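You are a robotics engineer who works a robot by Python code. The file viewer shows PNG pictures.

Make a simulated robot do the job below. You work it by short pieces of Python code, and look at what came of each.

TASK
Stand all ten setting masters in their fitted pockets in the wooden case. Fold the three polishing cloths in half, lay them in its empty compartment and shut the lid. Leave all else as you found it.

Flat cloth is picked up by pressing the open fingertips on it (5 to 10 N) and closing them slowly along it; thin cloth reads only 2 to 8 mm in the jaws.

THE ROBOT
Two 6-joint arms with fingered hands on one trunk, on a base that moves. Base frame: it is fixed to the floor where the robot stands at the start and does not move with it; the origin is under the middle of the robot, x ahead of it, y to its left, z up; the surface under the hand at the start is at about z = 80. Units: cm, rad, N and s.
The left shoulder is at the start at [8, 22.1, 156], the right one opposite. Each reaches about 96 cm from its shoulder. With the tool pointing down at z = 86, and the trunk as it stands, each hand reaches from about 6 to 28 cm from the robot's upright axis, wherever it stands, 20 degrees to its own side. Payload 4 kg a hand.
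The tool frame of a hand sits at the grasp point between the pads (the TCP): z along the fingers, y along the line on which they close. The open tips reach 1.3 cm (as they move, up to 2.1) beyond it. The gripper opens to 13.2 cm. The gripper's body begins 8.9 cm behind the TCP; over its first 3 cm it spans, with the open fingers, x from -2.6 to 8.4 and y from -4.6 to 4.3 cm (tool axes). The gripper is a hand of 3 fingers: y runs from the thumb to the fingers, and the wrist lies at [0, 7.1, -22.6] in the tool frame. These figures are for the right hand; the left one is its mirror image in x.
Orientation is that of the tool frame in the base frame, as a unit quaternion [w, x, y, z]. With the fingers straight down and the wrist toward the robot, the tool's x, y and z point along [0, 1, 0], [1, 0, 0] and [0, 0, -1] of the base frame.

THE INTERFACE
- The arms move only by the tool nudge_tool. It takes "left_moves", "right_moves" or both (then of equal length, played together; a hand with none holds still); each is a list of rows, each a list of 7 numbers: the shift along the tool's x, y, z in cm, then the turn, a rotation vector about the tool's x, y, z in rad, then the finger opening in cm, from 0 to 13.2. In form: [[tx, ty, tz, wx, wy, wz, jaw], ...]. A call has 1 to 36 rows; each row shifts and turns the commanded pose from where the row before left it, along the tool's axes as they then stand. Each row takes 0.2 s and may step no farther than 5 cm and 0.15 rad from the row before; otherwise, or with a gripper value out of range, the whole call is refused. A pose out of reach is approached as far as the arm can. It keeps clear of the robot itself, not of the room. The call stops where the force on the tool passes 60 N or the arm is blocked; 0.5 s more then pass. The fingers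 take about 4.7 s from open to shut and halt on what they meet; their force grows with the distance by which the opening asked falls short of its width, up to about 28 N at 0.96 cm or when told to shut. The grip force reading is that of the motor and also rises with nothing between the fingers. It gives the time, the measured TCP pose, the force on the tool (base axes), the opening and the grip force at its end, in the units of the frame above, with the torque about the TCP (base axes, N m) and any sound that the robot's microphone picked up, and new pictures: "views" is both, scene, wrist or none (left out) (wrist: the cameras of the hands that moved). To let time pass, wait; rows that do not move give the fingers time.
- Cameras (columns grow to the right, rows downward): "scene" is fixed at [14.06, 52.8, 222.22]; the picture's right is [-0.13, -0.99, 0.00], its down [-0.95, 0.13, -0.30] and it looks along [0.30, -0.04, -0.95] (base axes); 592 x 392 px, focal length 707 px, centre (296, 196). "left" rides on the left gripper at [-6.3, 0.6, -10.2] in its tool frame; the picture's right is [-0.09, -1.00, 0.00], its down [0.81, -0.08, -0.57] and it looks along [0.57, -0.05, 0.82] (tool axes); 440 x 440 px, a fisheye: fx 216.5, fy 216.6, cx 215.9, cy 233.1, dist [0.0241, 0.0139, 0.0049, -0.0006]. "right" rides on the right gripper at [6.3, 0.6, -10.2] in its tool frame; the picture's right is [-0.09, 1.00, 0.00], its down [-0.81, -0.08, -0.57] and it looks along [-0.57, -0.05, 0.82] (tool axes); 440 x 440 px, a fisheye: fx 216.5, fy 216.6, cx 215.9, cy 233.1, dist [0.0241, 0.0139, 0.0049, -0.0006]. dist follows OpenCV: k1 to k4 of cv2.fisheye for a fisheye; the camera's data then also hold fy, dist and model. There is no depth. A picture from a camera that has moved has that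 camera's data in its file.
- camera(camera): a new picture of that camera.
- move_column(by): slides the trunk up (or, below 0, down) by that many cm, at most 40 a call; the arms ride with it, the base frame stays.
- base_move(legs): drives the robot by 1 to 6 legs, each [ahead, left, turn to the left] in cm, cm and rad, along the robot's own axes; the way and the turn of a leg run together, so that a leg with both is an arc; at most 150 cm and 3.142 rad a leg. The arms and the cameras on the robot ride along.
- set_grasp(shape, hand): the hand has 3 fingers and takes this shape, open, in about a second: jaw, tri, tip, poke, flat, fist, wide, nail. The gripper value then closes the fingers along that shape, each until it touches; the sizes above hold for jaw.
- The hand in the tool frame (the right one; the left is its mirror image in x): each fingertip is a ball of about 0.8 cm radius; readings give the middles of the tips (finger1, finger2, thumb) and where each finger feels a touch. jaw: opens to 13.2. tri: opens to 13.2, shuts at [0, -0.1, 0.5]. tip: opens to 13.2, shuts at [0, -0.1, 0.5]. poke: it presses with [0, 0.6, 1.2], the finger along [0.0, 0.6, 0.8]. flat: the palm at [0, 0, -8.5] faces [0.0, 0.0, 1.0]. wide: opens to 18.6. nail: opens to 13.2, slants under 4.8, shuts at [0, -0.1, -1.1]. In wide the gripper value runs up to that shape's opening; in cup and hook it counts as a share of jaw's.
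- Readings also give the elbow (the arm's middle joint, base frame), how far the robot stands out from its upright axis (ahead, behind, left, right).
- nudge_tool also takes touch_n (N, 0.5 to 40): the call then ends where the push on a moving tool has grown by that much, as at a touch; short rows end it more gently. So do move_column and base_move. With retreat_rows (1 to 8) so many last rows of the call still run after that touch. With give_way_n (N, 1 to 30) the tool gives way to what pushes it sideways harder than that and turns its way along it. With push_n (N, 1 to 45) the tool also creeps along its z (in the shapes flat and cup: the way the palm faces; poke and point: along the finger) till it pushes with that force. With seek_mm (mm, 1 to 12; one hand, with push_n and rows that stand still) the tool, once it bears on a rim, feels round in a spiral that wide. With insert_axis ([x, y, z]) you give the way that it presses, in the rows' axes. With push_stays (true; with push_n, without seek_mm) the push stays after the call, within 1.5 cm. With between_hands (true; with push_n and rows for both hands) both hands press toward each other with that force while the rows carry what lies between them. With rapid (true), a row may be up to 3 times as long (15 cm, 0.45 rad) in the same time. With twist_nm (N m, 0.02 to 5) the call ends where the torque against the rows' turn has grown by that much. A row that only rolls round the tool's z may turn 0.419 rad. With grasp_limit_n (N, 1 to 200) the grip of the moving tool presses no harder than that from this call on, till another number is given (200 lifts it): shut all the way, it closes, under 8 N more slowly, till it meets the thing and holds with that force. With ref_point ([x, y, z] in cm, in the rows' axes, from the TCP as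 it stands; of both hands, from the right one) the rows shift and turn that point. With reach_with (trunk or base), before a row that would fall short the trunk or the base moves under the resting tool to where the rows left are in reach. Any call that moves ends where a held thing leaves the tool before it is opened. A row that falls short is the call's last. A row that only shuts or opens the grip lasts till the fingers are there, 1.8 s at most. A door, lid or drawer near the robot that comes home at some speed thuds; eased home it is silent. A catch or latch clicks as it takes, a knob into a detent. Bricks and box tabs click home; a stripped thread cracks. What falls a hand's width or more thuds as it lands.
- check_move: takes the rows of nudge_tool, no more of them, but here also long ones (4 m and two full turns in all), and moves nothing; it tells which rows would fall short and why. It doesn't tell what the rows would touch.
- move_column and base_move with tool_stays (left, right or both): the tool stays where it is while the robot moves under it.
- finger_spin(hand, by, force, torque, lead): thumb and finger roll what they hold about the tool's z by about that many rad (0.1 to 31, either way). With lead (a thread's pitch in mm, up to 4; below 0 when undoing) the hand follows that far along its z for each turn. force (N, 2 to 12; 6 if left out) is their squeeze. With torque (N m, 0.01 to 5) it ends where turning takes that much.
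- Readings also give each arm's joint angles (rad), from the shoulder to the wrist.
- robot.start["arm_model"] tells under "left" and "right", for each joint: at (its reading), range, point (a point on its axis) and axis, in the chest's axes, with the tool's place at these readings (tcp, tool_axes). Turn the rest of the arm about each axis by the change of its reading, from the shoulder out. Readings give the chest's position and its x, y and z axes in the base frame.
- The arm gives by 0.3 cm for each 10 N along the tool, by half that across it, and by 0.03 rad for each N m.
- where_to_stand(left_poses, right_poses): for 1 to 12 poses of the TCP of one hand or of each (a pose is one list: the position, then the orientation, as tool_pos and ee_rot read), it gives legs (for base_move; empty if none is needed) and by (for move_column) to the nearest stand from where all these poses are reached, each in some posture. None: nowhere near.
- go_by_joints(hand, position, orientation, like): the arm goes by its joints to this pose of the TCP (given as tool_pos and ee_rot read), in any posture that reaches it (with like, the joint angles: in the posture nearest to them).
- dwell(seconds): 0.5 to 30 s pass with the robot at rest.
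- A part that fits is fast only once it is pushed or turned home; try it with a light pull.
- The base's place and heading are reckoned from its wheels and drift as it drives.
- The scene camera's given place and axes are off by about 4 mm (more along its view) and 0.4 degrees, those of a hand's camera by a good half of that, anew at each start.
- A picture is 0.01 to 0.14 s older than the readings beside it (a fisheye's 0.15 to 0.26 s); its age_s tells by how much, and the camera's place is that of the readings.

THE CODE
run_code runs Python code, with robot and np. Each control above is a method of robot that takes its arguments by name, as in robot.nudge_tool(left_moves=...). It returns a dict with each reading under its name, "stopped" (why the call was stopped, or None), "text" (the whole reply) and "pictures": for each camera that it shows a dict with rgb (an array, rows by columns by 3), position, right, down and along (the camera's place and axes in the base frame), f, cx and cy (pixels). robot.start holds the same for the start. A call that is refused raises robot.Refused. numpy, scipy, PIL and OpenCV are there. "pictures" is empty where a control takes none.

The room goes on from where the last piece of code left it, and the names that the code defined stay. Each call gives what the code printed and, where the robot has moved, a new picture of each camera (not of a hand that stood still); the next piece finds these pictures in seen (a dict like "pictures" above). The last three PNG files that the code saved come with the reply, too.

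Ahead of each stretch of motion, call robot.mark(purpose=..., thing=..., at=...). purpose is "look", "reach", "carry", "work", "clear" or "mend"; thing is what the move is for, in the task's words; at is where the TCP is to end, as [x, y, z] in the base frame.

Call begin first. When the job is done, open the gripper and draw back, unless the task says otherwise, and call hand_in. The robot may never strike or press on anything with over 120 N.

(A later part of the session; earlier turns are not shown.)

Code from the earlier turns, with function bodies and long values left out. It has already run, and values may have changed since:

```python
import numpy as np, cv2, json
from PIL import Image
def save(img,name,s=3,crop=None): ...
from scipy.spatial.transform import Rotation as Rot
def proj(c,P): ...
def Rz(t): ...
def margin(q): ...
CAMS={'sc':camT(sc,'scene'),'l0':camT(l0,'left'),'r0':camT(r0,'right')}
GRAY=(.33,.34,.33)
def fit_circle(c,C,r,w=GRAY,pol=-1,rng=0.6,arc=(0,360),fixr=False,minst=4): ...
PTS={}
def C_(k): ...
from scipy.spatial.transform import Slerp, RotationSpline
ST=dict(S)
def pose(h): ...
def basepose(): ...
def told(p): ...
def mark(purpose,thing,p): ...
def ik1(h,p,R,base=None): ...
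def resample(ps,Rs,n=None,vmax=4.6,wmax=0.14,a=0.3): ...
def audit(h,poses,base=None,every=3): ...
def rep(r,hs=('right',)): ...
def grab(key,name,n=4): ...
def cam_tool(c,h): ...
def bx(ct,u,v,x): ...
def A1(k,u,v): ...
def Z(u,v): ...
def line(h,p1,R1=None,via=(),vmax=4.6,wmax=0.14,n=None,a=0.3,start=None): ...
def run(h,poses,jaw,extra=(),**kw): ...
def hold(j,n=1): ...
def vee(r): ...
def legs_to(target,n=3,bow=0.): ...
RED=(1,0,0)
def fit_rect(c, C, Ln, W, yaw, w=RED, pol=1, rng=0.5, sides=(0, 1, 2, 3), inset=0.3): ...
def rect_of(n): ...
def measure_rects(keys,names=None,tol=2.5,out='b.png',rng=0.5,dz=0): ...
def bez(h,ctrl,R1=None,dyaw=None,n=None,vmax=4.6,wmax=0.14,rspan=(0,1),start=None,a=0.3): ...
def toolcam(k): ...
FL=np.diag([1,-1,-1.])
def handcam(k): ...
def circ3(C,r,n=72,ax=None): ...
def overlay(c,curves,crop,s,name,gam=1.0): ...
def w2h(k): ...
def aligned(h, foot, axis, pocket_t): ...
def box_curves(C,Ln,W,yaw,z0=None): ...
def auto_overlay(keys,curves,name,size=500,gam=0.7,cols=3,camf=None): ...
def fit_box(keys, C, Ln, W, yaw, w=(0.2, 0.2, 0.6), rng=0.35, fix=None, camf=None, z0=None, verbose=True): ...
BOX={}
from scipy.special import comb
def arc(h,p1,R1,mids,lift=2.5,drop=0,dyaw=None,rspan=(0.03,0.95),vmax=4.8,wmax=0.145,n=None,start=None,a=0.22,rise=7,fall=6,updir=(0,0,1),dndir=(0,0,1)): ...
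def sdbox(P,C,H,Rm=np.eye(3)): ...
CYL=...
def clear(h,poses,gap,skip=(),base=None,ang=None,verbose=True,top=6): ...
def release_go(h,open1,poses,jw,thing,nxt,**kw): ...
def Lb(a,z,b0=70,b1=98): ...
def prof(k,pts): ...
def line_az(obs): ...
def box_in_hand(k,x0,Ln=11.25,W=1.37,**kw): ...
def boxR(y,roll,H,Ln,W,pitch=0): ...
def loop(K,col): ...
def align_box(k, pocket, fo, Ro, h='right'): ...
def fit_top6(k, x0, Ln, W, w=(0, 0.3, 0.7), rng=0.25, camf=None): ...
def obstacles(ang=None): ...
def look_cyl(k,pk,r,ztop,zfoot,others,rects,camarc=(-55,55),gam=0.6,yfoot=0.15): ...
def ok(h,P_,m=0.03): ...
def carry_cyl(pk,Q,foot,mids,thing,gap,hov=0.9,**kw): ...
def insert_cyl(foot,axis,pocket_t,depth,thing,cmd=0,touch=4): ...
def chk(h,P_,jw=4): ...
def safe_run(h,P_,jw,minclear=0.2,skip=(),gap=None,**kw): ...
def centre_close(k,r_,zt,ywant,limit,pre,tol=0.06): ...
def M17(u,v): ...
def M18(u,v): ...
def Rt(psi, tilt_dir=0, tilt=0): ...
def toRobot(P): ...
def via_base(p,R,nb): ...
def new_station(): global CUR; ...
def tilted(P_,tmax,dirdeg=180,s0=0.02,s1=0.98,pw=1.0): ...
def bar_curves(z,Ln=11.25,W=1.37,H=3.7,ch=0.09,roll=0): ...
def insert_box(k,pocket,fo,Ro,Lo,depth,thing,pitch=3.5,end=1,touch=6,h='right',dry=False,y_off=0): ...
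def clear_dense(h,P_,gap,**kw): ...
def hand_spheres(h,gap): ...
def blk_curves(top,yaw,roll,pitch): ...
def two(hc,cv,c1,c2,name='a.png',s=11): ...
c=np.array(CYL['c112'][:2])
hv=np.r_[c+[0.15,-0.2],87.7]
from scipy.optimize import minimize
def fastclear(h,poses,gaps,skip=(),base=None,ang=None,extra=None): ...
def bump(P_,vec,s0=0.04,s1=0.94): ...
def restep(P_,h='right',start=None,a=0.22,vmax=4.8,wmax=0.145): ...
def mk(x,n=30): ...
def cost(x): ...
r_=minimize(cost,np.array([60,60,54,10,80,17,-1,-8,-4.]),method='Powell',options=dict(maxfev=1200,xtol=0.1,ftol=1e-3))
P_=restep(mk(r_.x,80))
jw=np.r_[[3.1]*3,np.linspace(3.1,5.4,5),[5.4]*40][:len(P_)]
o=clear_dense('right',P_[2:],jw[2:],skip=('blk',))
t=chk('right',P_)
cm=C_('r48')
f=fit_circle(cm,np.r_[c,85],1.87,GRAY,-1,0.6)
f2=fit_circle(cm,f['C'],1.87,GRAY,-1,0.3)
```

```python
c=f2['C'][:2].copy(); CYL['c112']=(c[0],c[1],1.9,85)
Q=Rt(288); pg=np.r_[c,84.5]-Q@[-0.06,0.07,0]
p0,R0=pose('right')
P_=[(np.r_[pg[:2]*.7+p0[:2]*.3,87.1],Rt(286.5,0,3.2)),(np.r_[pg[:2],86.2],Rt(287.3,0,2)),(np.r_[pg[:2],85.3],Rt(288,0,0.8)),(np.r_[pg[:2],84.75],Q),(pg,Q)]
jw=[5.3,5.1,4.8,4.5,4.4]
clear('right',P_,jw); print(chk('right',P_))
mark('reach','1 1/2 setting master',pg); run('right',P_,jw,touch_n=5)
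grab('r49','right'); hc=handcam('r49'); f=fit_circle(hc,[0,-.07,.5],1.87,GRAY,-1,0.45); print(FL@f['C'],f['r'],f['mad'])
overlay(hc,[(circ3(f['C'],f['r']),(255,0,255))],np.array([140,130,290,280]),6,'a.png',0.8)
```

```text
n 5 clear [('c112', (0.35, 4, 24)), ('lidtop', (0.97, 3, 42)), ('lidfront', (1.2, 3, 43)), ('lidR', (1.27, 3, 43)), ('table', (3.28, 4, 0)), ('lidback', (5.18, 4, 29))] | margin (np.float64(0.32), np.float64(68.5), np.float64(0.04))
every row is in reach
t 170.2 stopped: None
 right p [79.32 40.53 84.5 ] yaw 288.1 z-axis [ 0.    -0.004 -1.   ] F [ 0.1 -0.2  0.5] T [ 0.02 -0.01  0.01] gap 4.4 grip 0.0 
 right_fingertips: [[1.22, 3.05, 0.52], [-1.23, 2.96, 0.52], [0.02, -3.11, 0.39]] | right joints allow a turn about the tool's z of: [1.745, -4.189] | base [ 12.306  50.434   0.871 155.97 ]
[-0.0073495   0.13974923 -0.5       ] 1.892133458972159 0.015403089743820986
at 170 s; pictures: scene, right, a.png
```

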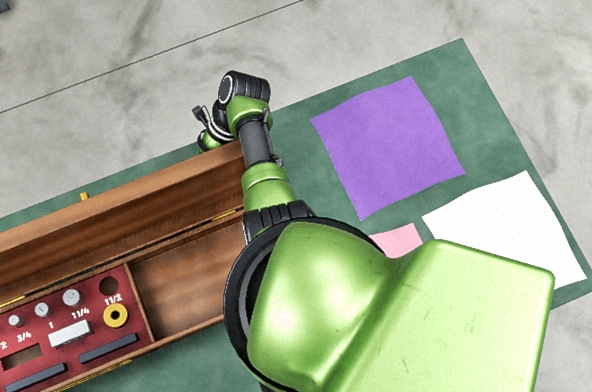

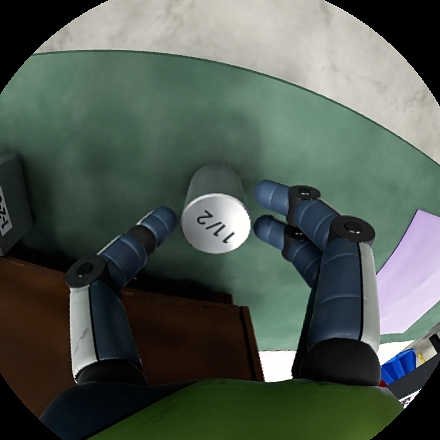

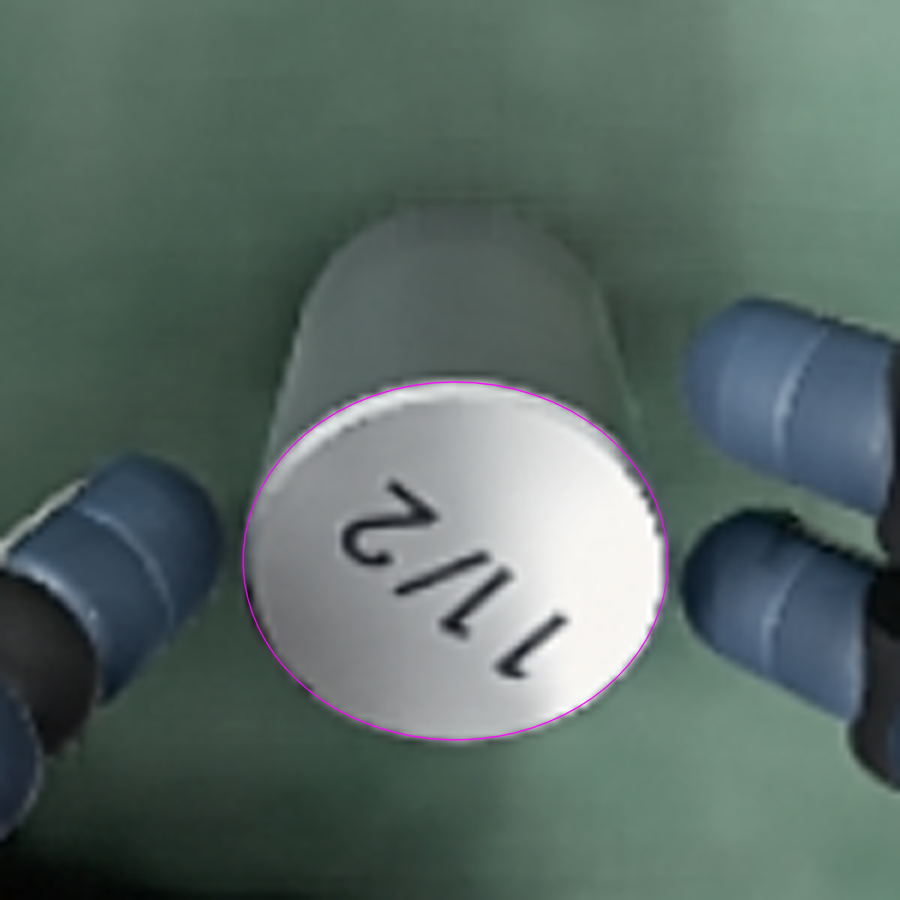

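```python
rep(robot.nudge_tool(right_moves=hold(0,2),grasp_limit_n=18,views='none'))
grab('r50','right'); hc=handcam('r50'); f=fit_circle(hc,[0,-.07,.5],1.87,GRAY,-1,0.35); print(FL@f['C'],f['r'],f['mad'])
top112=FL@f['C']
# plan the carry
CYL.pop('c112',None)
for psi in (225,230,235,240,245,250,255,260):
    Qp=Rt(psi); pp=PTS['P112']+[0,0,0.9]-Qp@np.array([0,.1,4.5]); ps=PTS['P112']+[0,0,-1.85]-Qp@np.array([0,.1,4.5])
    o=clear('right',[(pp,Qp),(ps,Qp)],[3.8,4.5],verbose=False,top=4); s=[ik1('right',x,Qp) for x in(pp,ps)]
    print(psi,o,[round(margin(x[0]),2) for x in s])
print(PTS['P112'])
```

```text
t 171.5 stopped: None
 right p [79.3  40.55 84.45] yaw 288.1 z-axis [ 0.    -0.004 -1.   ] F [0.1 0.5 0.5] T [-0.05 -0.03  0.  ] gap 3.15 grip 18.0 
 left_mean force: [-0.8, 0.55, -0.48] | right_mean force: [-0.03, 0.04, 0.6] | right_fingertips: [[1.19, 2.35, 0.52], [-1.27, 2.37, 0.57], [-0.03, -2.27, 0.32]] | right_touch: [[0.93, 1.88, 0.51], [-0.9, 1.85, 0.44], [-0.06, -1.72, 0.31]] | right joints allow a turn about the tool's z of: [1.745, -4.189] | base [ 12.306  50.434   0.871 155.97 ]
[-0.01619386  0.32144278 -0.5       ] 1.9023393406968085 0.013844771042325954
225 [('back', (-0.07, 1, 24)), ('div', (0.4, 1, 0)), ('lidback', (0.67, 1, 26)), ('ring', (0.75, 1, 12))] [np.float64(-0.1), np.float64(-0.1)]
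230 [('back', (0.09, 1, 24)), ('div', (0.31, 1, 0)), ('lidback', (0.88, 1, 26)), ('ring', (0.96, 1, 12))] [np.float64(0.05), np.float64(0.06)]
235 [('div', (0.25, 1, 0)), ('back', (0.27, 1, 24)), ('lidback', (1.11, 1, 26)), ('ring', (1.2, 1, 12))] [np.float64(0.19), np.float64(0.22)]
240 [('div', (0.2, 1, 0)), ('back', (0.48, 1, 24)), ('lidtop', (0.98, 1, 41)), ('lidfront', (1.22, 0, 46))] [np.float64(0.33), np.float64(0.37)]
245 [('div', (0.18, 1, 0)), ('lidtop', (0.68, 1, 41)), ('back', (0.7, 1, 24)), ('lidfront', (0.9, 0, 46))] [np.float64(0.46), np.float64(0.5)]
250 [('div', (0.18, 1, 0)), ('lidtop', (0.43, 1, 41)), ('lidfront', (0.62, 0, 46)), ('back', (0.94, 1, 24))] [np.float64(0.58), np.float64(0.63)]
255 [('div', (0.2, 1, 0)), ('lidtop', (0.22, 1, 41)), ('lidfront', (0.38, 0, 46)), ('c114', (0.92, 1, 26))] [np.float64(0.7), np.float64(0.75)]
260 [('lidtop', (0.05, 1, 41)), ('lidfront', (0.17, 0, 46)), ('div', (0.24, 1, 0)), ('c114', (0.79, 1, 26))] [np.float64(0.8), np.float64(0.86)]
[64.59599602 71.32349716 83.08915608]
at 172 s; pictures: scene, right
```

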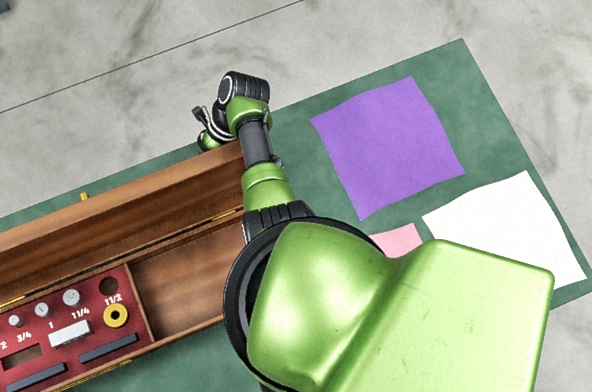

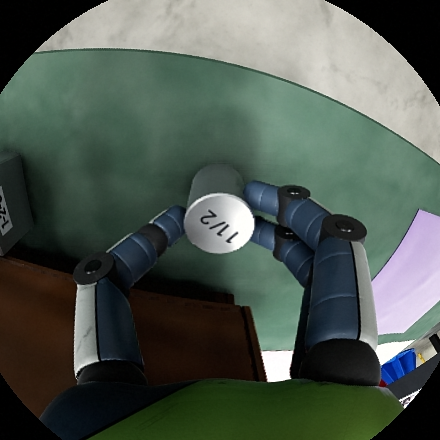

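```python
foot=np.array([0,.25,4.5]); Qp=Rt(238); pp=PTS['P112']+[0,0,0.9]-Qp@foot
EX=np.array([[0,.25,z,1.9] for z in (1.0,2.6)]+[[1.7*np.cos(t),.25+1.7*np.sin(t),4.3,0.25] for t in np.linspace(0,2*np.pi,8,endpoint=False)])
def mk(x,n=30):
    mids=[(x[0],x[1],x[9]),(x[2],x[3],x[10]),(x[4],x[5],x[11])]
    P_=arc('right',pp,Qp,mids,lift=1.2,drop=1.7,rise=6,updir=(0.15,-0.85,0.5),fall=x[12],dndir=(-0.0,0,1),rspan=(0.1,0.85),a=0.02,n=n) if False else None
    p0,R0=pose('right'); A=p0+[0,0,1.0]; B=pp+[0,0,1.8]
    Cp=np.array([A,A+[0.8,-3,3.5]]+mids+[B+[-0.6,-0.8,x[12]],B]); t=np.linspace(0,1,161); m=len(Cp)-1
    ps=sum(comb(m,i)*(t**i*(1-t)**(m-i))[:,None]*Cp[i] for i in range(m+1))
    s=np.r_[0,np.cumsum(np.linalg.norm(np.diff(ps,axis=0),axis=1))]; s/=s[-1]
    u=np.clip((s-0.05)/(0.9-0.05),0,1); u=0.6*u+0.4*u*u*(3-2*u); Rs=list(Slerp([0,1],Rot.from_matrix([R0,Qp]))(u).as_matrix())
    P_=resample([p0]+list(ps)+[pp],[R0]+Rs+[Qp],n=n,a=0.02)
    return bump(P_,x[6:9]/30,0.08,0.92)
def cost(x):
    P_=mk(x,44); d,m,D=fastclear('right',P_,3.2,extra=EX,skip=('table',))
    L=sum(np.linalg.norm(a[0]-b[0]) for a,b in zip(P_,P_[1:])); want=np.r_[np.linspace(0.8,2.4,7),[2.5]*(len(d)-15),np.linspace(2.2,0.6,8)]
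    return L+0.08*np.sum(x[6:9]**2)+30*np.sum(np.maximum(0,want-d)**2)+3000*np.sum(np.maximum(0,0.08-m)**2)+5*np.sum(np.maximum(0,48-D)**2)+5*np.sum(np.maximum(0,D-70.5)**2)
r_=minimize(cost,np.array([82,14,56,10,56,55,-1,-5,-4.,90,93,93,4]),method='Powell',options=dict(maxfev=2500,xtol=0.1,ftol=1e-3)); print(r_.x.round(1),r_.fun)
P_=restep(mk(r_.x,100),a=0.27,vmax=4.5); d,m,D=fastclear('right',P_,3.2,extra=EX)
for (p,R),a_,b_,c_ in zip(P_,d,m,D): print(p.round(1),round(np.degrees(np.arctan2(R[1,1],R[0,1]))%360),R[:,2].round(2),round(a_,1),round(b_,2),round(c_,1))
clear_dense('right',P_,3.2); print(chk('right',P_))
```

```text
[105.1  25.5  48.8 -26.8  55.   74.7   2.3  -5.3  -0.   90.7  97.   89.1
   0.9] 85.6142853045139
[79.3 40.6 85.4] 288 [ 0. -0. -1.] 0.8 0.38 67.8
[80.  39.5 86.3] 288 [ 0. -0. -1.] 1.4 0.36 67.8
[81.2 37.9 87.1] 288 [ 0. -0. -1.] 2.4 0.35 68.3
[82.3 35.6 87.9] 287 [ 0. -0. -1.] 3.3 0.34 68.9
[83.  32.5 88.7] 285 [ 0.03  0.01 -1.  ] 4.2 0.33 69.0
[82.8 28.8 89.6] 283 [ 0.06  0.02 -1.  ] 5.0 0.3 68.8
[80.8 24.9 90.6] 280 [ 0.09  0.04 -1.  ] 6.0 0.25 67.6
[77.2 22.7 91.4] 276 [ 0.12  0.05 -0.99] 6.7 0.17 65.2
[72.9 23.4 91.9] 273 [ 0.14  0.06 -0.99] 7.0 0.13 61.6
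[69.4 26.1 92.1] 269 [ 0.16  0.07 -0.98] 4.7 0.13 58.1
[66.7 29.6 92.1] 265 [ 0.17  0.07 -0.98] 3.3 0.18 55.0
[64.8 33.6 92. ] 261 [ 0.18  0.08 -0.98] 2.5 0.26 52.5
[63.3 37.8 91.9] 257 [ 0.17  0.07 -0.98] 2.4 0.38 50.4
[62.2 42.1 91.8] 254 [ 0.16  0.07 -0.98] 3.2 0.53 48.9
[61.4 46.5 91.6] 250 [ 0.14  0.06 -0.99] 3.9 0.67 48.0
[61.  50.9 91.4] 246 [ 0.12  0.05 -0.99] 4.2 0.66 47.8
[60.9 55.3 91.3] 243 [ 0.09  0.04 -0.99] 4.2 0.67 48.1
[61.  59.8 91.1] 240 [ 0.06  0.03 -1.  ] 3.9 0.67 49.2
[61.5 63.6 90.9] 238 [ 0.03  0.01 -1.  ] 2.1 0.45 50.6
[62.2 66.8 90.8] 238 [ 0.01  0.   -1.  ] 1.5 0.33 52.3
[63.  69.4 90.6] 238 [ 0.  0. -1.] 1.4 0.27 53.8
[64.2 71.1 90.5] 238 [ 0.  0. -1.] 0.6 0.25 55.1
[64.7 71.5 89.4] 238 [ 0.  0. -1.] 0.9 0.26 56.4
[64.7 71.5 88.5] 238 [ 0.  0. -1.] 0.8 0.27 57.1
n 47 clear [('lidfront', (0.64, 42, 41)), ('lidtop', (0.82, 0, 42)), ('lidR', (1.14, 0, 43)), ('lidback', (2.44, 46, 24)), ('back', (2.74, 46, 24)), ('c114', (2.74, 46, 24))] | margin (np.float64(0.13), np.float64(69.0), np.float64(0.14))
right hand would fall short: row 16, 17, 18, 19, 20, 21 (row 16: the arm would meet the robot's body; short by 2.2 cm and 0.035 rad; another posture of the arm reaches the last pose; with reach_with the robot looks for a place from which the rows are in reach)
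at 172 s; pictures: scene
```

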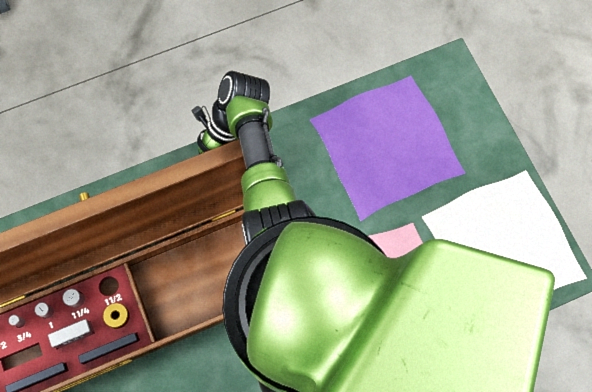

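```python
audit('right',P_[12:],every=1)
b=basepose()
def robf(p): return Rz(-b[2])@(np.asarray(p)-[b[0],b[1],0])
for x in P_[12:]: print(robf(ik1('right',*x)[1]).round(1))
print(ST['right_elbow'], told(ik1('right',*pose('right'))[1]))
```

```text
0 tcp [63.3 37.8 91.9] q [ 1.38 -0.29  1.8   0.81 -1.63  1.23] m 0.38 D 50.4 el [ 28.  46. 119.] wr [ 58.  29. 113.]
1 tcp [62.2 42.1 91.8] q [ 1.24 -0.37  1.86  0.83 -1.47  1.37] m 0.53 D 48.9 el [ 25.  46. 120.] wr [ 57.  34. 113.]
2 tcp [61.4 46.5 91.6] q [ 1.05 -0.43  1.9   0.81 -1.29  1.54] m 0.67 D 48.0 el [ 23.  45. 120.] wr [ 56.  38. 113.]
3 tcp [61.  50.9 91.4] q [ 0.83 -0.44  1.91  0.75 -1.11  1.77] m 0.66 D 47.8 el [ 22.  42. 120.] wr [ 55.  43. 113.]
4 tcp [60.9 55.3 91.3] q [ 0.61 -0.42  1.89  0.64 -0.96  2.04] m 0.67 D 48.1 el [ 23.  39. 120.] wr [ 56.  48. 113.]
5 tcp [61.  59.8 91.1] q [ 0.42 -0.36  1.85  0.49 -0.88  2.33] m 0.67 D 49.2 el [ 26.  38. 120.] wr [ 56.  53. 113.]
6 tcp [61.5 63.6 90.9] q [ 0.29 -0.29  1.8   0.36 -0.86  2.55] m 0.45 D 50.6 el [ 29.  39. 119.] wr [ 57.  57. 113.]
7 tcp [62.2 66.8 90.8] q [ 0.21 -0.21  1.73  0.29 -0.87  2.67] m 0.33 D 52.3 el [ 31.  40. 118.] wr [ 58.  61. 113.]
8 tcp [63.  69.4 90.6] q [ 0.17 -0.14  1.67  0.26 -0.87  2.73] m 0.27 D 53.8 el [ 33.  41. 118.] wr [ 59.  63. 113.]
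9 tcp [64.2 71.1 90.5] q [ 0.15 -0.09  1.61  0.25 -0.86  2.75] m 0.25 D 55.1 el [ 35.  43. 118.] wr [ 60.  65. 113.]
10 tcp [64.7 71.5 89.4] q [ 0.15 -0.07  1.56  0.26 -0.83  2.74] m 0.26 D 56.4 el [ 35.  43. 118.] wr [ 61.  66. 112.]
11 tcp [64.7 71.5 88.5] q [ 0.15 -0.06  1.53  0.26 -0.81  2.73] m 0.27 D 57.1 el [ 36.  43. 118.] wr [ 61.  66. 111.]
[  6.7 -15.2 119. ]
[  4.8 -12.6 119.6]
[  2.2 -11.7 120.2]
[ -0.4 -12.8 120.4]
[ -1.6 -15.4 120.2]
[ -0.7 -18.2 119.5]
[  1.5 -20.1 118.9]
[  4.3 -21.3 118.5]
[  6.6 -21.8 118.3]
[  8.6 -22.2 118.3]
[  9.5 -22.3 118.3]
[  9.7 -22.3 118.3]
[38.6, 50.2, 122.1] [39.0, 50.4, 122.4]
at 172 s; pictures: none, as the robot has not moved
```

```python
def elbowd(h,P_,base=None):
    b=base or basepose(); out=[]
    for p,R in P_:
        s=ik1(h,p,R,b)
        if s is None: out.append(30); continue
        e=Rz(-b[2])@(s[1]-[b[0],b[1],0]); out.append(np.hypot(e[0]+8,e[1]))
    return np.array(out)
c0=cost
def cost2(x): return c0(x)+3*np.sum(np.maximum(0,18.5-elbowd('right',mk(x,22)))**2)
r_=minimize(cost2,np.array([95,22,50,-10,58,66,2,-3,0.,90.7,96,90,1.5]),method='Powell',options=dict(maxfev=2500,xtol=0.1,ftol=1e-3)); print(r_.x.round(1),r_.fun)
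P_=restep(mk(r_.x,100),a=0.27,vmax=4.5); d,m,D=fastclear('right',P_,3.2,extra=EX); e=elbowd('right',P_)
for (p,R),a_,b_,c_,e_ in zip(P_,d,m,D,e): print(p.round(1),round(np.degrees(np.arctan2(R[1,1],R[0,1]))%360),R[:,2].round(2),round(a_,1),round(b_,2),round(c_,1),round(e_,1))
clear_dense('right',P_,3.2); print(chk('right',P_))
```

```text
[ 9.410e+01  3.520e+01  3.230e+01 -3.150e+01  6.090e+01  7.980e+01
  7.000e-01  5.500e+00 -4.300e+00  7.010e+01  1.089e+02  8.890e+01
 -1.000e-01] 82.40672655128307
[79.3 40.5 85.4] 288 [ 0. -0. -1.] 0.8 0.39 67.8 43.7
[80.  39.3 85.8] 288 [ 0. -0. -1.] 1.3 0.37 68.1 44.6
[80.4 37.2 85.4] 288 [ 0. -0. -1.] 0.9 0.39 69.0 45.9
[79.8 34.5 85.1] 286 [-0.01 -0.   -1.  ] 0.6 0.38 69.4 46.4
[78.4 31.5 85.1] 283 [-0.04  0.   -1.  ] 0.6 0.35 69.3 46.0
[75.9 28.5 85.7] 279 [-0.07  0.   -1.  ] 1.1 0.29 68.4 44.3
[72.5 26.  86.8] 274 [-0.1   0.01 -0.99] 2.2 0.21 66.5 41.4
[68.5 25.1 88.3] 269 [-0.13  0.01 -0.99] 3.6 0.13 63.6 37.6
[64.7 26.3 89.8] 264 [-0.16  0.02 -0.99] 5.2 0.08 59.7 33.3
[61.9 29.5 91. ] 259 [-0.17  0.02 -0.98] 5.5 0.09 56.0 29.3
[60.3 33.5 91.7] 255 [-0.18  0.02 -0.98] 2.8 0.15 53.0 25.8
[59.3 37.8 92.1] 251 [-0.18  0.02 -0.98] 2.4 0.26 50.7 22.7
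[58.9 42.1 92.2] 247 [-0.17  0.02 -0.98] 3.0 0.4 49.1 20.1
[58.9 46.5 92.2] 244 [-0.16  0.02 -0.99] 3.5 0.55 48.1 18.3
[59.1 50.9 92.1] 241 [-0.14  0.02 -0.99] 3.7 0.66 47.9 17.9
[59.6 55.2 91.9] 239 [-0.11  0.01 -0.99] 3.6 0.68 48.2 18.9
[60.3 59.6 91.6] 238 [-0.07  0.01 -1.  ] 3.3 0.55 49.2 20.8
[61.2 63.4 91.2] 237 [-0.04  0.   -1.  ] 2.5 0.41 50.6 22.8
[62.1 66.6 90.9] 238 [-0.01  0.   -1.  ] 1.6 0.32 52.2 24.6
[63.1 69.2 90.5] 238 [-0.  0. -1.] 1.3 0.28 53.8 26.2
[64.1 71.1 90.3] 238 [-0.  0. -1.] 0.8 0.25 55.2 27.7
[64.7 71.5 89.4] 238 [-0.  0. -1.] 0.9 0.26 56.4 28.3
[64.7 71.5 88.5] 238 [-0.  0. -1.] 0.8 0.27 57.1 28.5
n 45 clear [('lidfront', (0.82, 40, 41)), ('lidtop', (0.83, 0, 42)), ('lidR', (1.16, 0, 43)), ('lidback', (2.44, 44, 24)), ('back', (2.74, 44, 24)), ('c114', (2.74, 44, 24))] | margin (np.float64(0.08), np.float64(69.4), np.float64(0.11))
every row is in reach
at 172 s; pictures: scene
```

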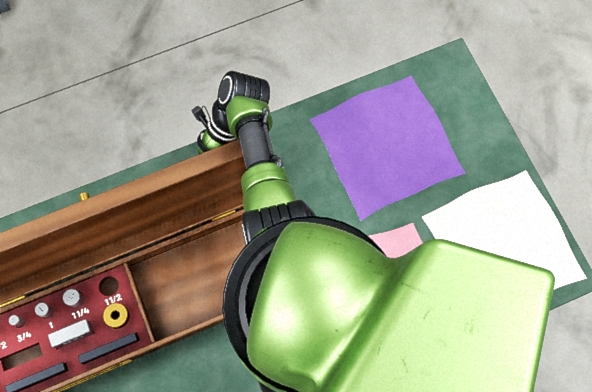

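```python
fx=lambda y:np.r_[y[:9],91,96.5,90.5,y[9]]
r_=minimize(lambda y:cost2(fx(y))+10*max(0,1-y[9])**2,np.array([94,30,38,-22,60,74,0.7,5,-4.,1.5]),method='Powell',options=dict(maxfev=1500,xtol=0.1,ftol=1e-3)); print(r_.x.round(1),r_.fun)
P_=restep(mk(fx(r_.x),100),a=0.27,vmax=4.5); d,m,D=fastclear('right',P_,3.2,extra=EX); e=elbowd('right',P_)
for (p,R),a_,b_,c_,e_ in zip(P_,d,m,D,e): print(p.round(1),round(np.degrees(np.arctan2(R[1,1],R[0,1]))%360),R[:,2].round(2),round(a_,1),round(b_,2),round(c_,1),round(e_,1))
o=clear_dense('right',P_,3.2); t=chk('right',P_); print(t)
if t.startswith('every') and d.min()>0.55 and d[3:-6].min()>2.0:
    mark('carry','1 1/2 setting master',pp); run('right',P_,0); print(pp)
    grab('r51','right'); save(CAMS['r51']['rgb'],'a.png',2)
```

```text
[ 95.6  27.7  33.5 -15.1  59.3  69.6  -0.3   5.9  -6.5   0.8] 89.29391188893551
[79.3 40.5 85.4] 288 [ 0. -0. -1.] 0.8 0.39 67.8 43.7
[79.8 39.5 86.4] 288 [ 0. -0. -1.] 1.2 0.35 67.6 44.1
[80.4 37.7 87.3] 288 [ 0. -0. -1.] 1.6 0.32 67.7 44.8
[80.5 35.1 88.3] 286 [-0.01 -0.   -1.  ] 1.8 0.29 67.5 45.1
[79.5 32.1 89.2] 282 [-0.04 -0.01 -1.  ] 2.6 0.24 67.1 44.8
[77.3 29.  90.1] 277 [-0.08 -0.01 -1.  ] 2.7 0.19 66.0 43.4
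[73.8 26.6 91. ] 272 [-0.11 -0.01 -0.99] 3.5 0.13 64.0 40.8
[69.6 25.7 91.7] 266 [-0.15 -0.01 -0.99] 4.3 0.09 61.2 37.2
[65.6 27.  92.1] 261 [-0.17 -0.01 -0.99] 4.2 0.08 57.8 33.0
[62.5 30.  92.3] 256 [-0.19 -0.01 -0.98] 4.5 0.12 54.6 28.9
[60.6 33.9 92.3] 251 [-0.2  -0.01 -0.98] 3.3 0.2 52.0 25.3
[59.4 38.1 92.3] 247 [-0.2  -0.01 -0.98] 2.4 0.32 50.0 22.1
[58.9 42.4 92.1] 244 [-0.19 -0.01 -0.98] 3.2 0.46 48.7 19.6
[58.7 46.7 92. ] 241 [-0.17 -0.01 -0.99] 3.8 0.61 48.0 18.0
[59.  51.  91.8] 238 [-0.15 -0.01 -0.99] 3.9 0.66 47.9 17.9
[59.5 55.4 91.6] 237 [-0.12 -0.01 -0.99] 3.8 0.65 48.4 19.1
[60.3 59.6 91.4] 236 [-0.08 -0.   -1.  ] 3.5 0.49 49.4 21.0
[61.2 63.4 91.1] 236 [-0.04 -0.   -1.  ] 2.5 0.38 50.8 23.0
[62.3 66.6 90.9] 237 [-0.01 -0.   -1.  ] 1.7 0.32 52.2 24.7
[63.3 69.1 90.7] 238 [-0. -0. -1.] 1.3 0.28 53.7 26.3
[64.3 71.  90.5] 238 [-0. -0. -1.] 0.5 0.26 55.1 27.7
[64.7 71.5 89.4] 238 [-0. -0. -1.] 0.9 0.26 56.4 28.3
[64.7 71.5 88.5] 238 [-0. -0. -1.] 0.8 0.27 57.1 28.5
n 45 clear [('lidfront', (0.54, 40, 41)), ('lidtop', (0.83, 0, 42)), ('lidR', (1.15, 0, 43)), ('lidback', (2.44, 44, 24)), ('back', (2.74, 44, 24)), ('c114', (2.74, 44, 24))] | margin (np.float64(0.08), np.float64(67.8), np.float64(0.09))
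every row is in reach
at 172 s; pictures: scene
```

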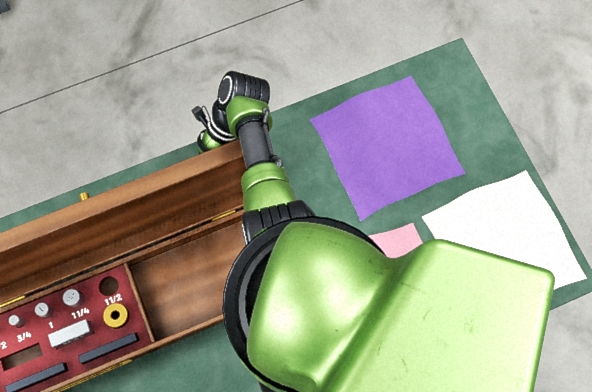

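```python
Qp=Rt(236); pp=PTS['P112']+[0,0,0.9]-Qp@foot
P2=P_[:18]+[(np.array([62.2,66.6,90.9]),Qp),(np.array([63.0,69.1,90.65]),Qp),(np.array([63.7,70.7,90.05]),Qp),(np.array([64.4,71.35,89.15]),Qp),(pp,Qp)]
d,m,D=fastclear('right',P2,3.2,extra=EX); print(d.round(1),m.round(2)); t=chk('right',P2); print(t)
if t.startswith('every') and d.min()>0.7:
    mark('carry','1 1/2 setting master',pp); run('right',P2,0); print(pp)
    out=look_cyl('r51','P112',1.905,.55,4.5,[],['Pb2'],yfoot=0.25)
```

```text
[0.8 1.2 1.6 1.8 2.6 2.7 3.5 4.3 4.2 4.5 3.3 2.4 3.2 3.8 3.9 3.8 3.5 2.5
 1.7 1.4 1.4 1.2 0.8] [0.39 0.35 0.32 0.29 0.24 0.19 0.13 0.09 0.08 0.12 0.2  0.32 0.46 0.61
 0.66 0.65 0.49 0.38 0.28 0.23 0.2  0.21 0.22]
every row is in reach
t 177.3 stopped: None
 right p [64.71 71.52 88.63] yaw 235.9 z-axis [-0.003  0.003 -1.   ] F [ 0.3  0.3 -4.3] T [-0.06  0.04  0.01] gap 3.05 grip 17.5 
 right_fingertips: [[1.24, 2.25, 0.53], [-1.17, 2.35, 0.48], [0.02, -2.28, 0.39]] | right_touch: [[0.78, 1.95, 0.5], [-0.92, 1.8, 0.49], [0.04, -1.72, 0.46]] | right joints allow a turn about the tool's z of: [0.0, -2.443] | base [ 12.306  50.434   0.871 155.97 ]
[64.73579425 71.53075656 88.48915608]
ZT 79.85 +- 0.14 {0: array([0., 0., 0.]), 1: array([-0.2108,  1.0588,  0.0124]), 2: array([-0.1393,  1.0793,  0.0153])}
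scene [ 0.22 -0.05  0.32] [-0.0034  0.0016  0.0031] +- [0.24 0.24 0.14]
left [0.08 0.06 0.01] [ 0.0011  0.     -0.0005] +- [0.08 0.09 0.11]
right [0.1  0.04 0.02] [-0.001  -0.0009  0.0018] +- [0.03 0.08 0.11]
rms {'l0': 0.15, 'l1': 0.18, 'r0': 0.12, 'r1': 0.13, 'r10': 0.29, 'r13': 0.2, 'r14': 0.07, 'r16': 0.06, 'r17': 0.17, 'r2': 0.12, 'r20': 0.06, 'r21': 0.06, 'r24': 0.09, 'r26': 0.09, 'r27': 0.07, 'r28': 0.06, 'r29': 0.08, 'r3': 0.21, 'r31': 0.06, 'r32': 0.03, 'r34': 0.19, 'r36': 0.2, 'r37': 0.2, 'r39': 0.07, 'r41': 0.07, 'r42': 0.24, 'r45': 0.15, 'r51': 0.03, 'r6': 0.08, 'r7': 0.08, 'r8': 0.06, 'r9': 0.21, 'sc': 0.14, 'sc1': 0.14, 'sc6': 0.15}
    P112 [64.6  71.32 83.09] [0.07 0.05 0.13]
pocket in tool [0.072 0.29  5.536]
top [-0.028  0.339 -0.55 ] 1.839
pocket direct [0.106 0.297 5.536] 0.007
foot [-0.024  0.204  4.5  ] 0.013
at 177 s; pictures: scene, right, a.png
```

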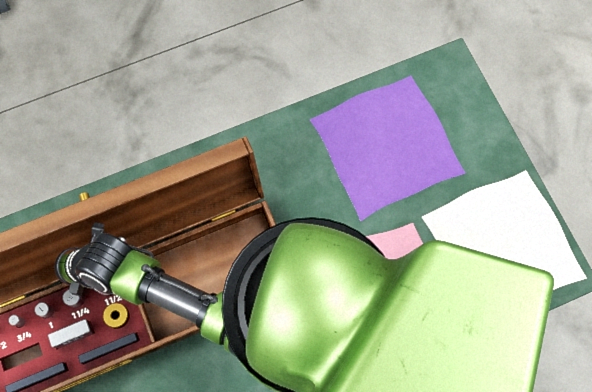

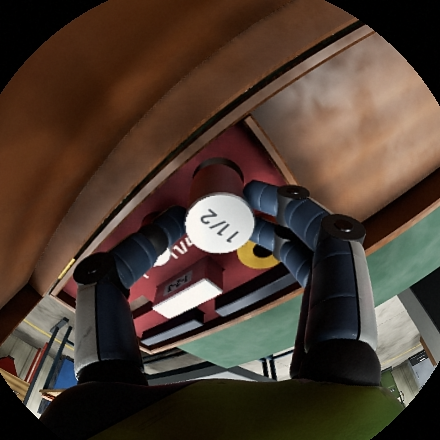

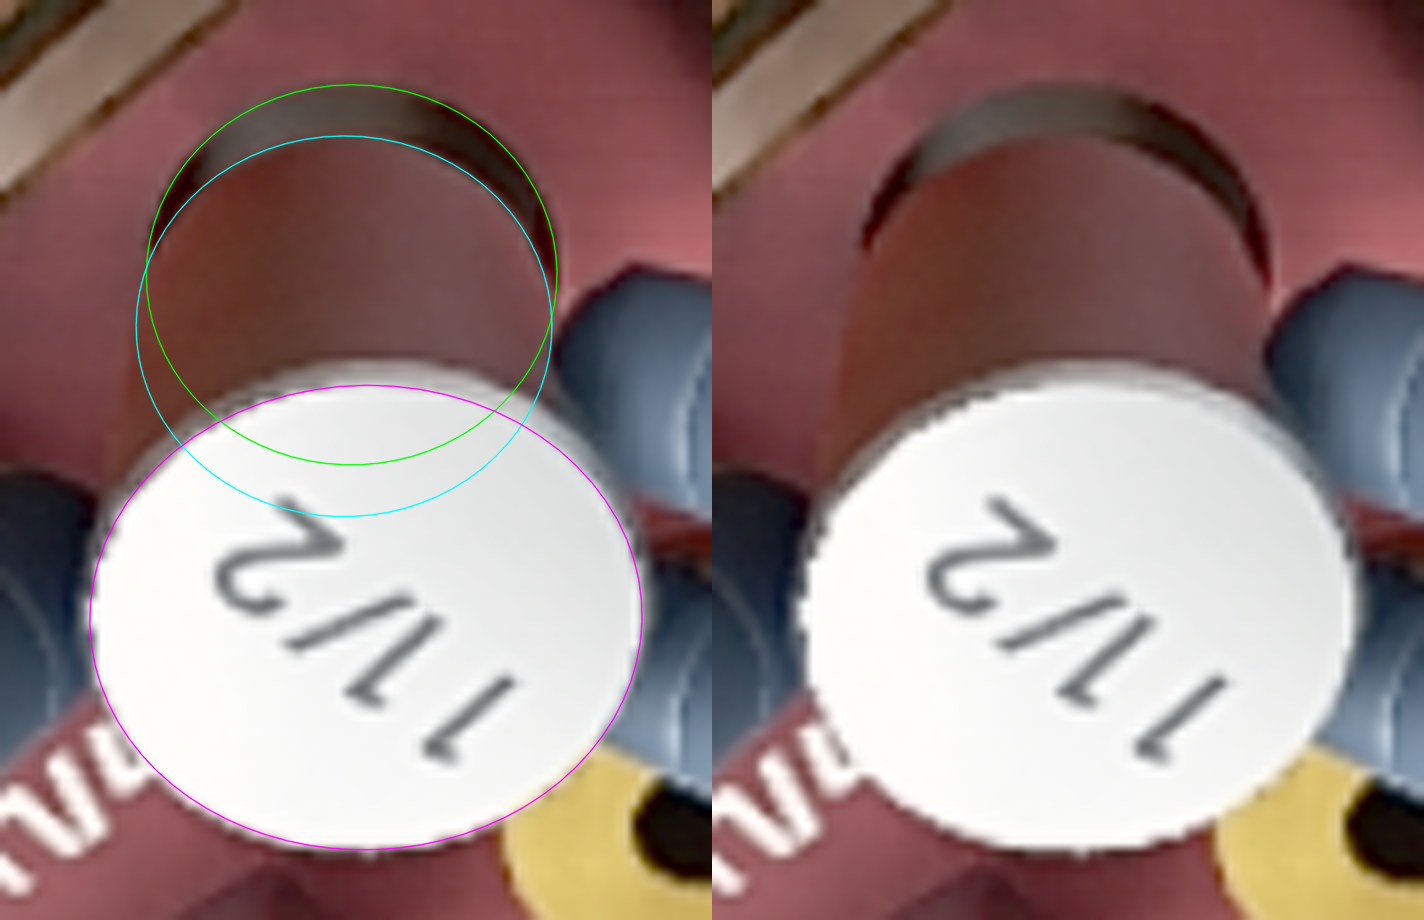

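```python
r=insert_cyl([-0.024,0.204,4.5],[0.0,-0.027,1],[0.09,0.295,5.536],1.85,'1 1/2 setting master',touch=5)
grab('r52','right'); save(CAMS['r52']['rgb'],'a.png',2)
```

```text
t 179.3 stopped: stopped in row 8 (right hand): the force on the tool changed by as much as was asked; the commanded pose now lies on the row's line, as far along as the tool got
 right p [64.84 71.45 87.43] yaw 235.9 z-axis [-0.015 -0.024 -1.   ] F [ 0.1  0.4 -4.5] T [-0.03  0.06 -0.01] gap 3.02 grip 18.1 
 right_fingertips: [[1.24, 2.25, 0.53], [-1.17, 2.35, 0.48], [-0.03, -2.47, 0.35]] | right_touch: [[0.88, 1.78, 0.54], [-0.91, 1.86, 0.54], [0.02, -1.82, 0.39]] | right joints allow a turn about the tool's z of: [0.0, -2.618] | stopped in row 8 (right hand): the force on the tool changed by as much as was asked; the commanded pose now lies on the row's line, as far along as the tool got | base [ 12.317  50.436   0.871 155.97 ]
[64.81385509 71.5047852  85.73614364]
at 179 s; pictures: scene, right, a.png
```

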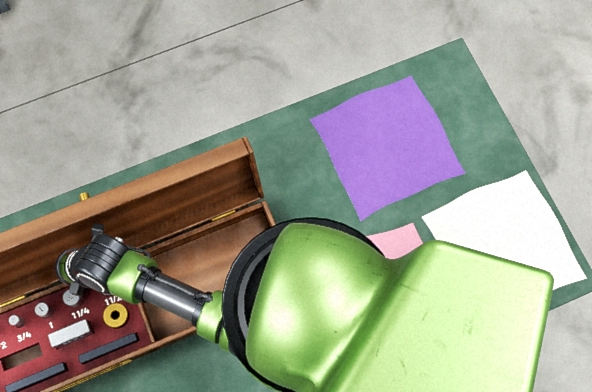

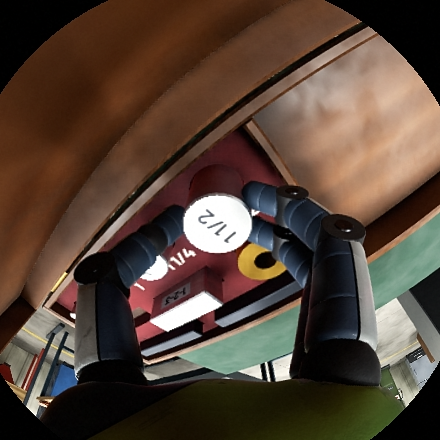

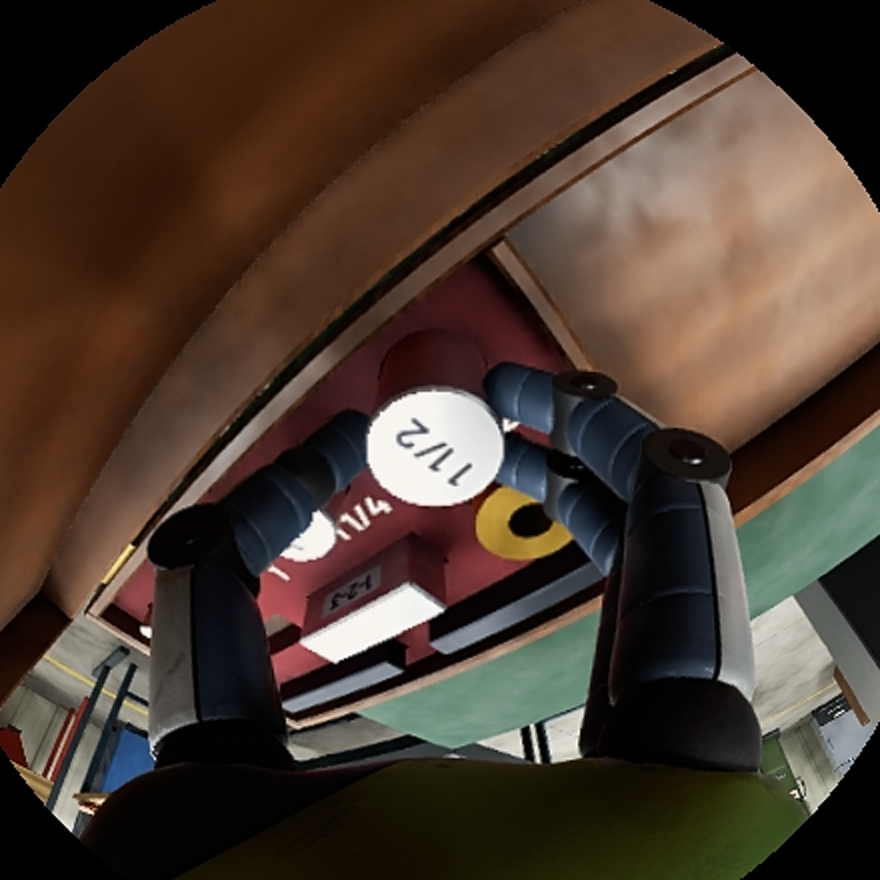

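```python
hc=handcam('r52'); f2_,M=w2h('r52'); P=f2_(PTS['P112']); print('pocket',FL@P)
top=fit_circle(hc,[0,-.25,.55],1.845,GRAY,-1,0.35); print('top',FL@top['C'],top['r'],top['mad'])
f=fit_circle(hc,P,1.985,RED,1,0.2,arc=(-70,70),fixr=True); print('pocket direct',None if f is None else (FL@f['C'],f['mad']))
cv=[(circ3(P,1.985),(0,255,0)),(circ3(top['C'],top['r']),(255,0,255))]
crop=np.array([170,150,270,260])
Image.fromarray(np.hstack([overlay(hc,cv,crop,8,None,0.45),overlay(hc,[],crop,8,None,0.45)])).save('a.png')
print(r['text'])
```

```text
pocket [-0.08716287  0.15669956  4.33971103]
top [-0.02808847  0.21748352 -0.55      ] 1.8316805337314004 0.014808596854789413
pocket direct (array([-0.06352379,  0.19455226,  4.33971103]), 0.015855609714582775)
time_s: 179.3
left_tool_pos: [-14.56, 115.89, 120.08]
left_ee_rot: [0.0, 0.983, 0.184, 0.0]
left_wrist_force: [-0.9, 0.4, -0.3]
left_ft_torque: [-0.03, -0.15, 0.0]
left_finger_gap: 13.2
left_gripper_force: 0.1
left_shape: jaw
left_fingertips: [[-1.14, 7.37, 0.49], [1.24, 7.47, 0.54], [0.04, -7.51, 0.47]]
left_joint angles: [0.314, 0.295, 0.0, 2.063, -0.318, -1.714, -2.789]
left_elbow: [-15.7, 82.4, 121.2]
right_tool_pos: [44.15, 84.87, 87.43]
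right_ee_rot: [0.014, 0.985, -0.17, -0.002]
right_wrist_force: [0.0, 0.4, -4.5]
right_ft_torque: [-0.04, 0.05, -0.01]
right_finger_gap: 3.02
right_gripper_force: 18.1
right_shape: tri
right_fingertips: [[1.24, 2.25, 0.53], [-1.17, 2.35, 0.48], [-0.03, -2.47, 0.35]]
right_touch: [[0.88, 1.78, 0.54], [-0.91, 1.86, 0.54], [0.02, -1.82, 0.39]]
right_joint angles: [0.14, -0.044, 0.0, 1.489, 0.211, -0.798, 2.801]
right_elbow: [23.4, 50.7, 118.4]
right joints allow a turn about the tool's z of: [0.0, -2.618]
trunk travel left (down, up): [-81.2, 2.8]
robot x, y, heading: [-1.41, 51.33, 1.125]
stands out: [59.0, 29.0, 47.0, 35.0]
chest position: [-1.01, 51.57, 155.97]
chest axes: [[0.4317, 0.902, -0.0024], [-0.902, 0.4317, -0.0002], [0.0009, 0.0022, 1.0]]
stopped in row 8 (right hand): the force on the tool changed by as much as was asked; the commanded pose now lies on the row's line, as far along as the tool got
at 179 s; pictures: a.png
```

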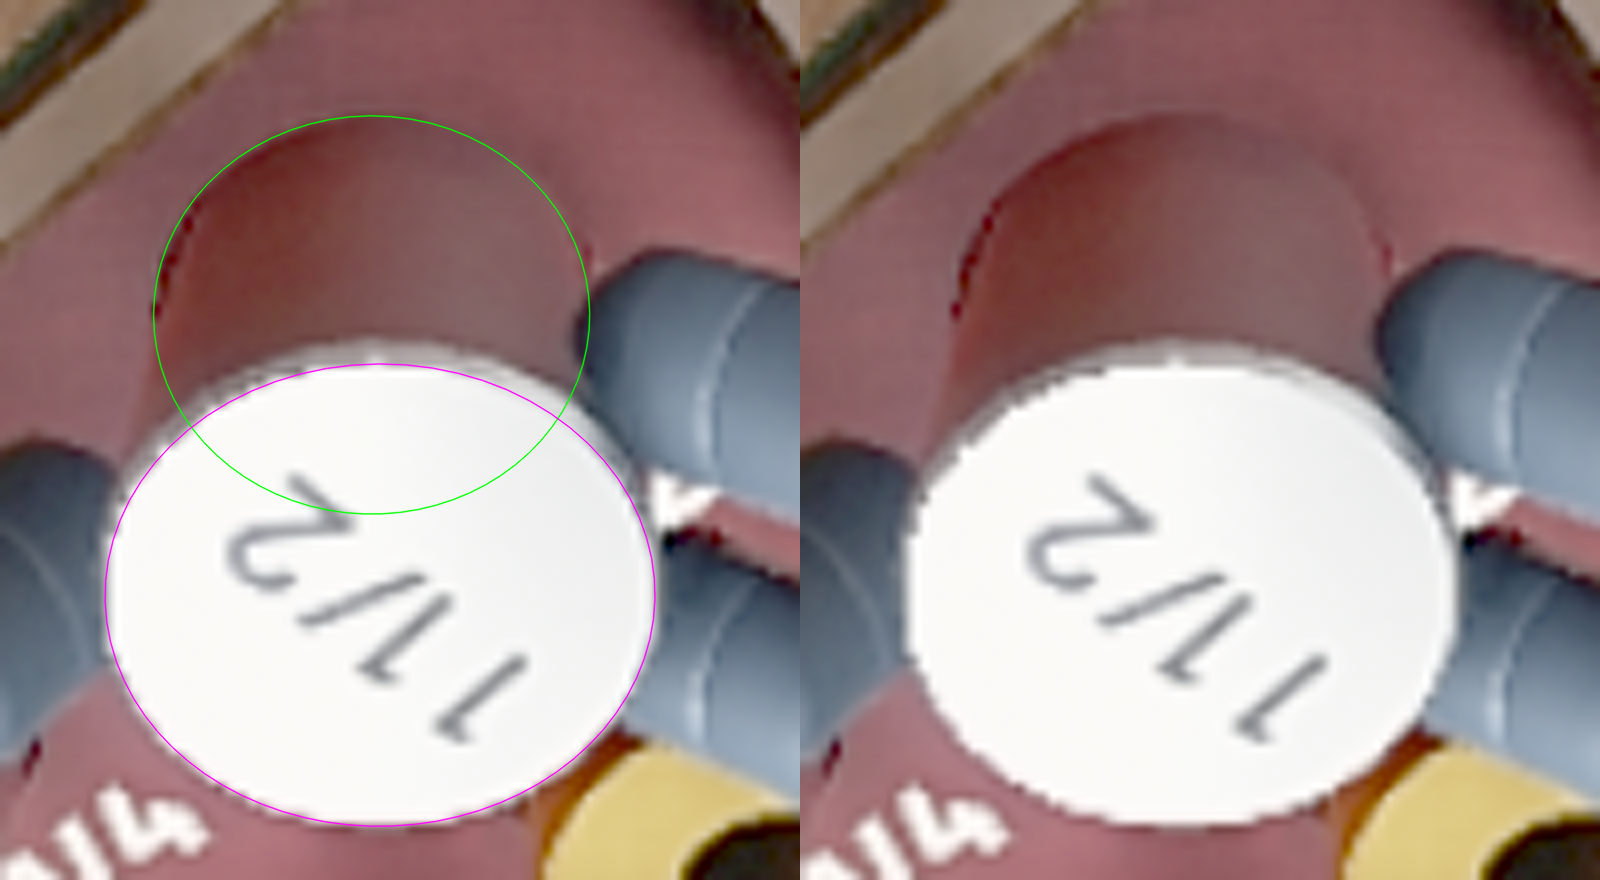

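```python
Q,at=aligned('right',[-0.06,0.18,4.45],[-0.006,-0.008,1],[-0.075,0.175,4.34])
P_=[(at(z),Q) for z in(-0.25,-0.5,-0.85,-1.2,-1.5,-1.72,-1.85)]
mark('carry','1 1/2 setting master',P_[-1][0]); r=run('right',P_,0,touch_n=6); print(P_[-1][0])
grab('r53','right'); save(CAMS['r53']['rgb'],'a.png',2)
```

```text
t 181.1 stopped: None
 right p [64.78 71.4  85.71] yaw 235.9 z-axis [-0.001 -0.013 -1.   ] F [-0.2 -0.  -3.1] T [-0.02  0.04  0.  ] gap 3.02 grip 18.2 
 right_fingertips: [[1.24, 2.25, 0.53], [-1.17, 2.35, 0.48], [-0.03, -2.47, 0.35]] | right_touch: [[0.93, 1.77, 0.43], [-0.97, 1.88, 0.49], [0.06, -1.74, 0.4]] | right joints allow a turn about the tool's z of: [0.0, -5.934] | base [ 12.317  50.436   0.871 155.97 ]
[64.76589984 71.40396665 85.69532204]
at 181 s; pictures: scene, right, a.png
```

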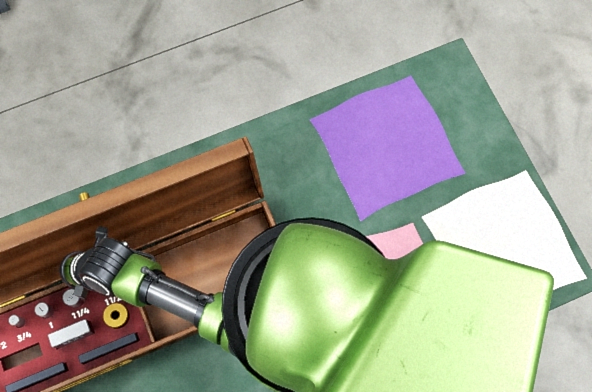

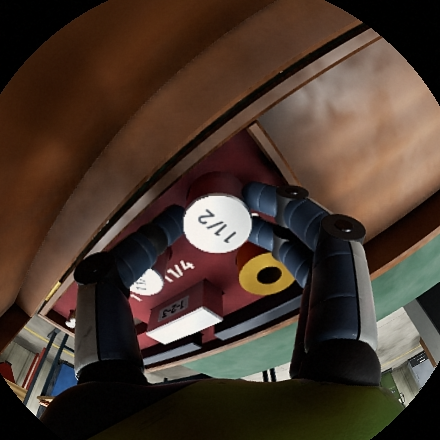

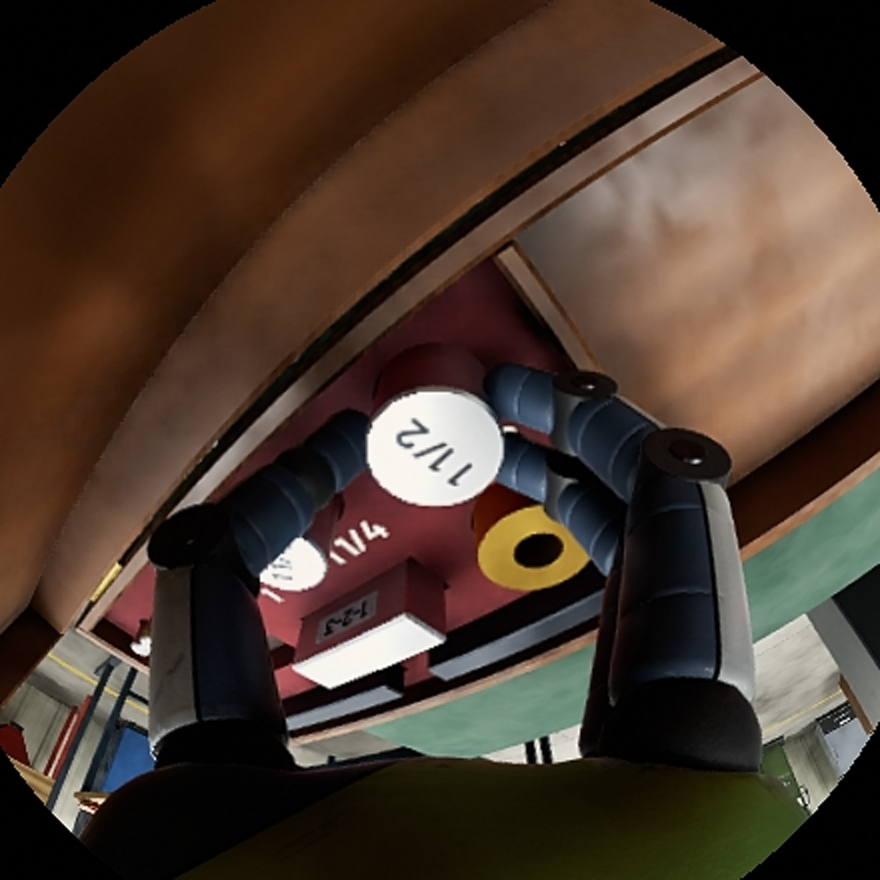

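```python
CYL['c112']=(64.6,71.32,1.9,86.2)
def blkwire(x):
    u=np.array([np.cos(x[5]),np.sin(x[5]),0]); v=np.array([-u[1],u[0],0]); C=np.array(x[:3])
    K=[C+x[3]/2*u+x[4]/2*v,C+x[3]/2*u-x[4]/2*v,C-x[3]/2*u-x[4]/2*v,C-x[3]/2*u+x[4]/2*v]; Kb=[k-[0,0,5.08] for k in K]
    return loop(K,(255,0,255))+loop(Kb,(0,255,255))+[(np.linspace(a,b,6),(255,255,0)) for a,b in zip(K,Kb)]
cv=blkwire(BOX['blk2'])
Image.fromarray(np.hstack([overlay(C_('r48'),cv,np.array([0,135,70,255]),8,None,0.6),overlay(C_('r49'),cv,np.array([0,140,70,260]),8,None,0.6)])).save('a.png')
for k in ('r42','r43'):
    print(k,proj(C_(k),np.array(BOX['blk2'][:3])),C_(k)['position'])
```

```text
r42 [[ 23.59455308 282.09388775]] [85.85412228 29.93668848 98.58671302]
r43 [[  9.00666727 305.9724033 ]] [86.19827797 30.35495244 94.57125039]
at 181 s; pictures: a.png
```

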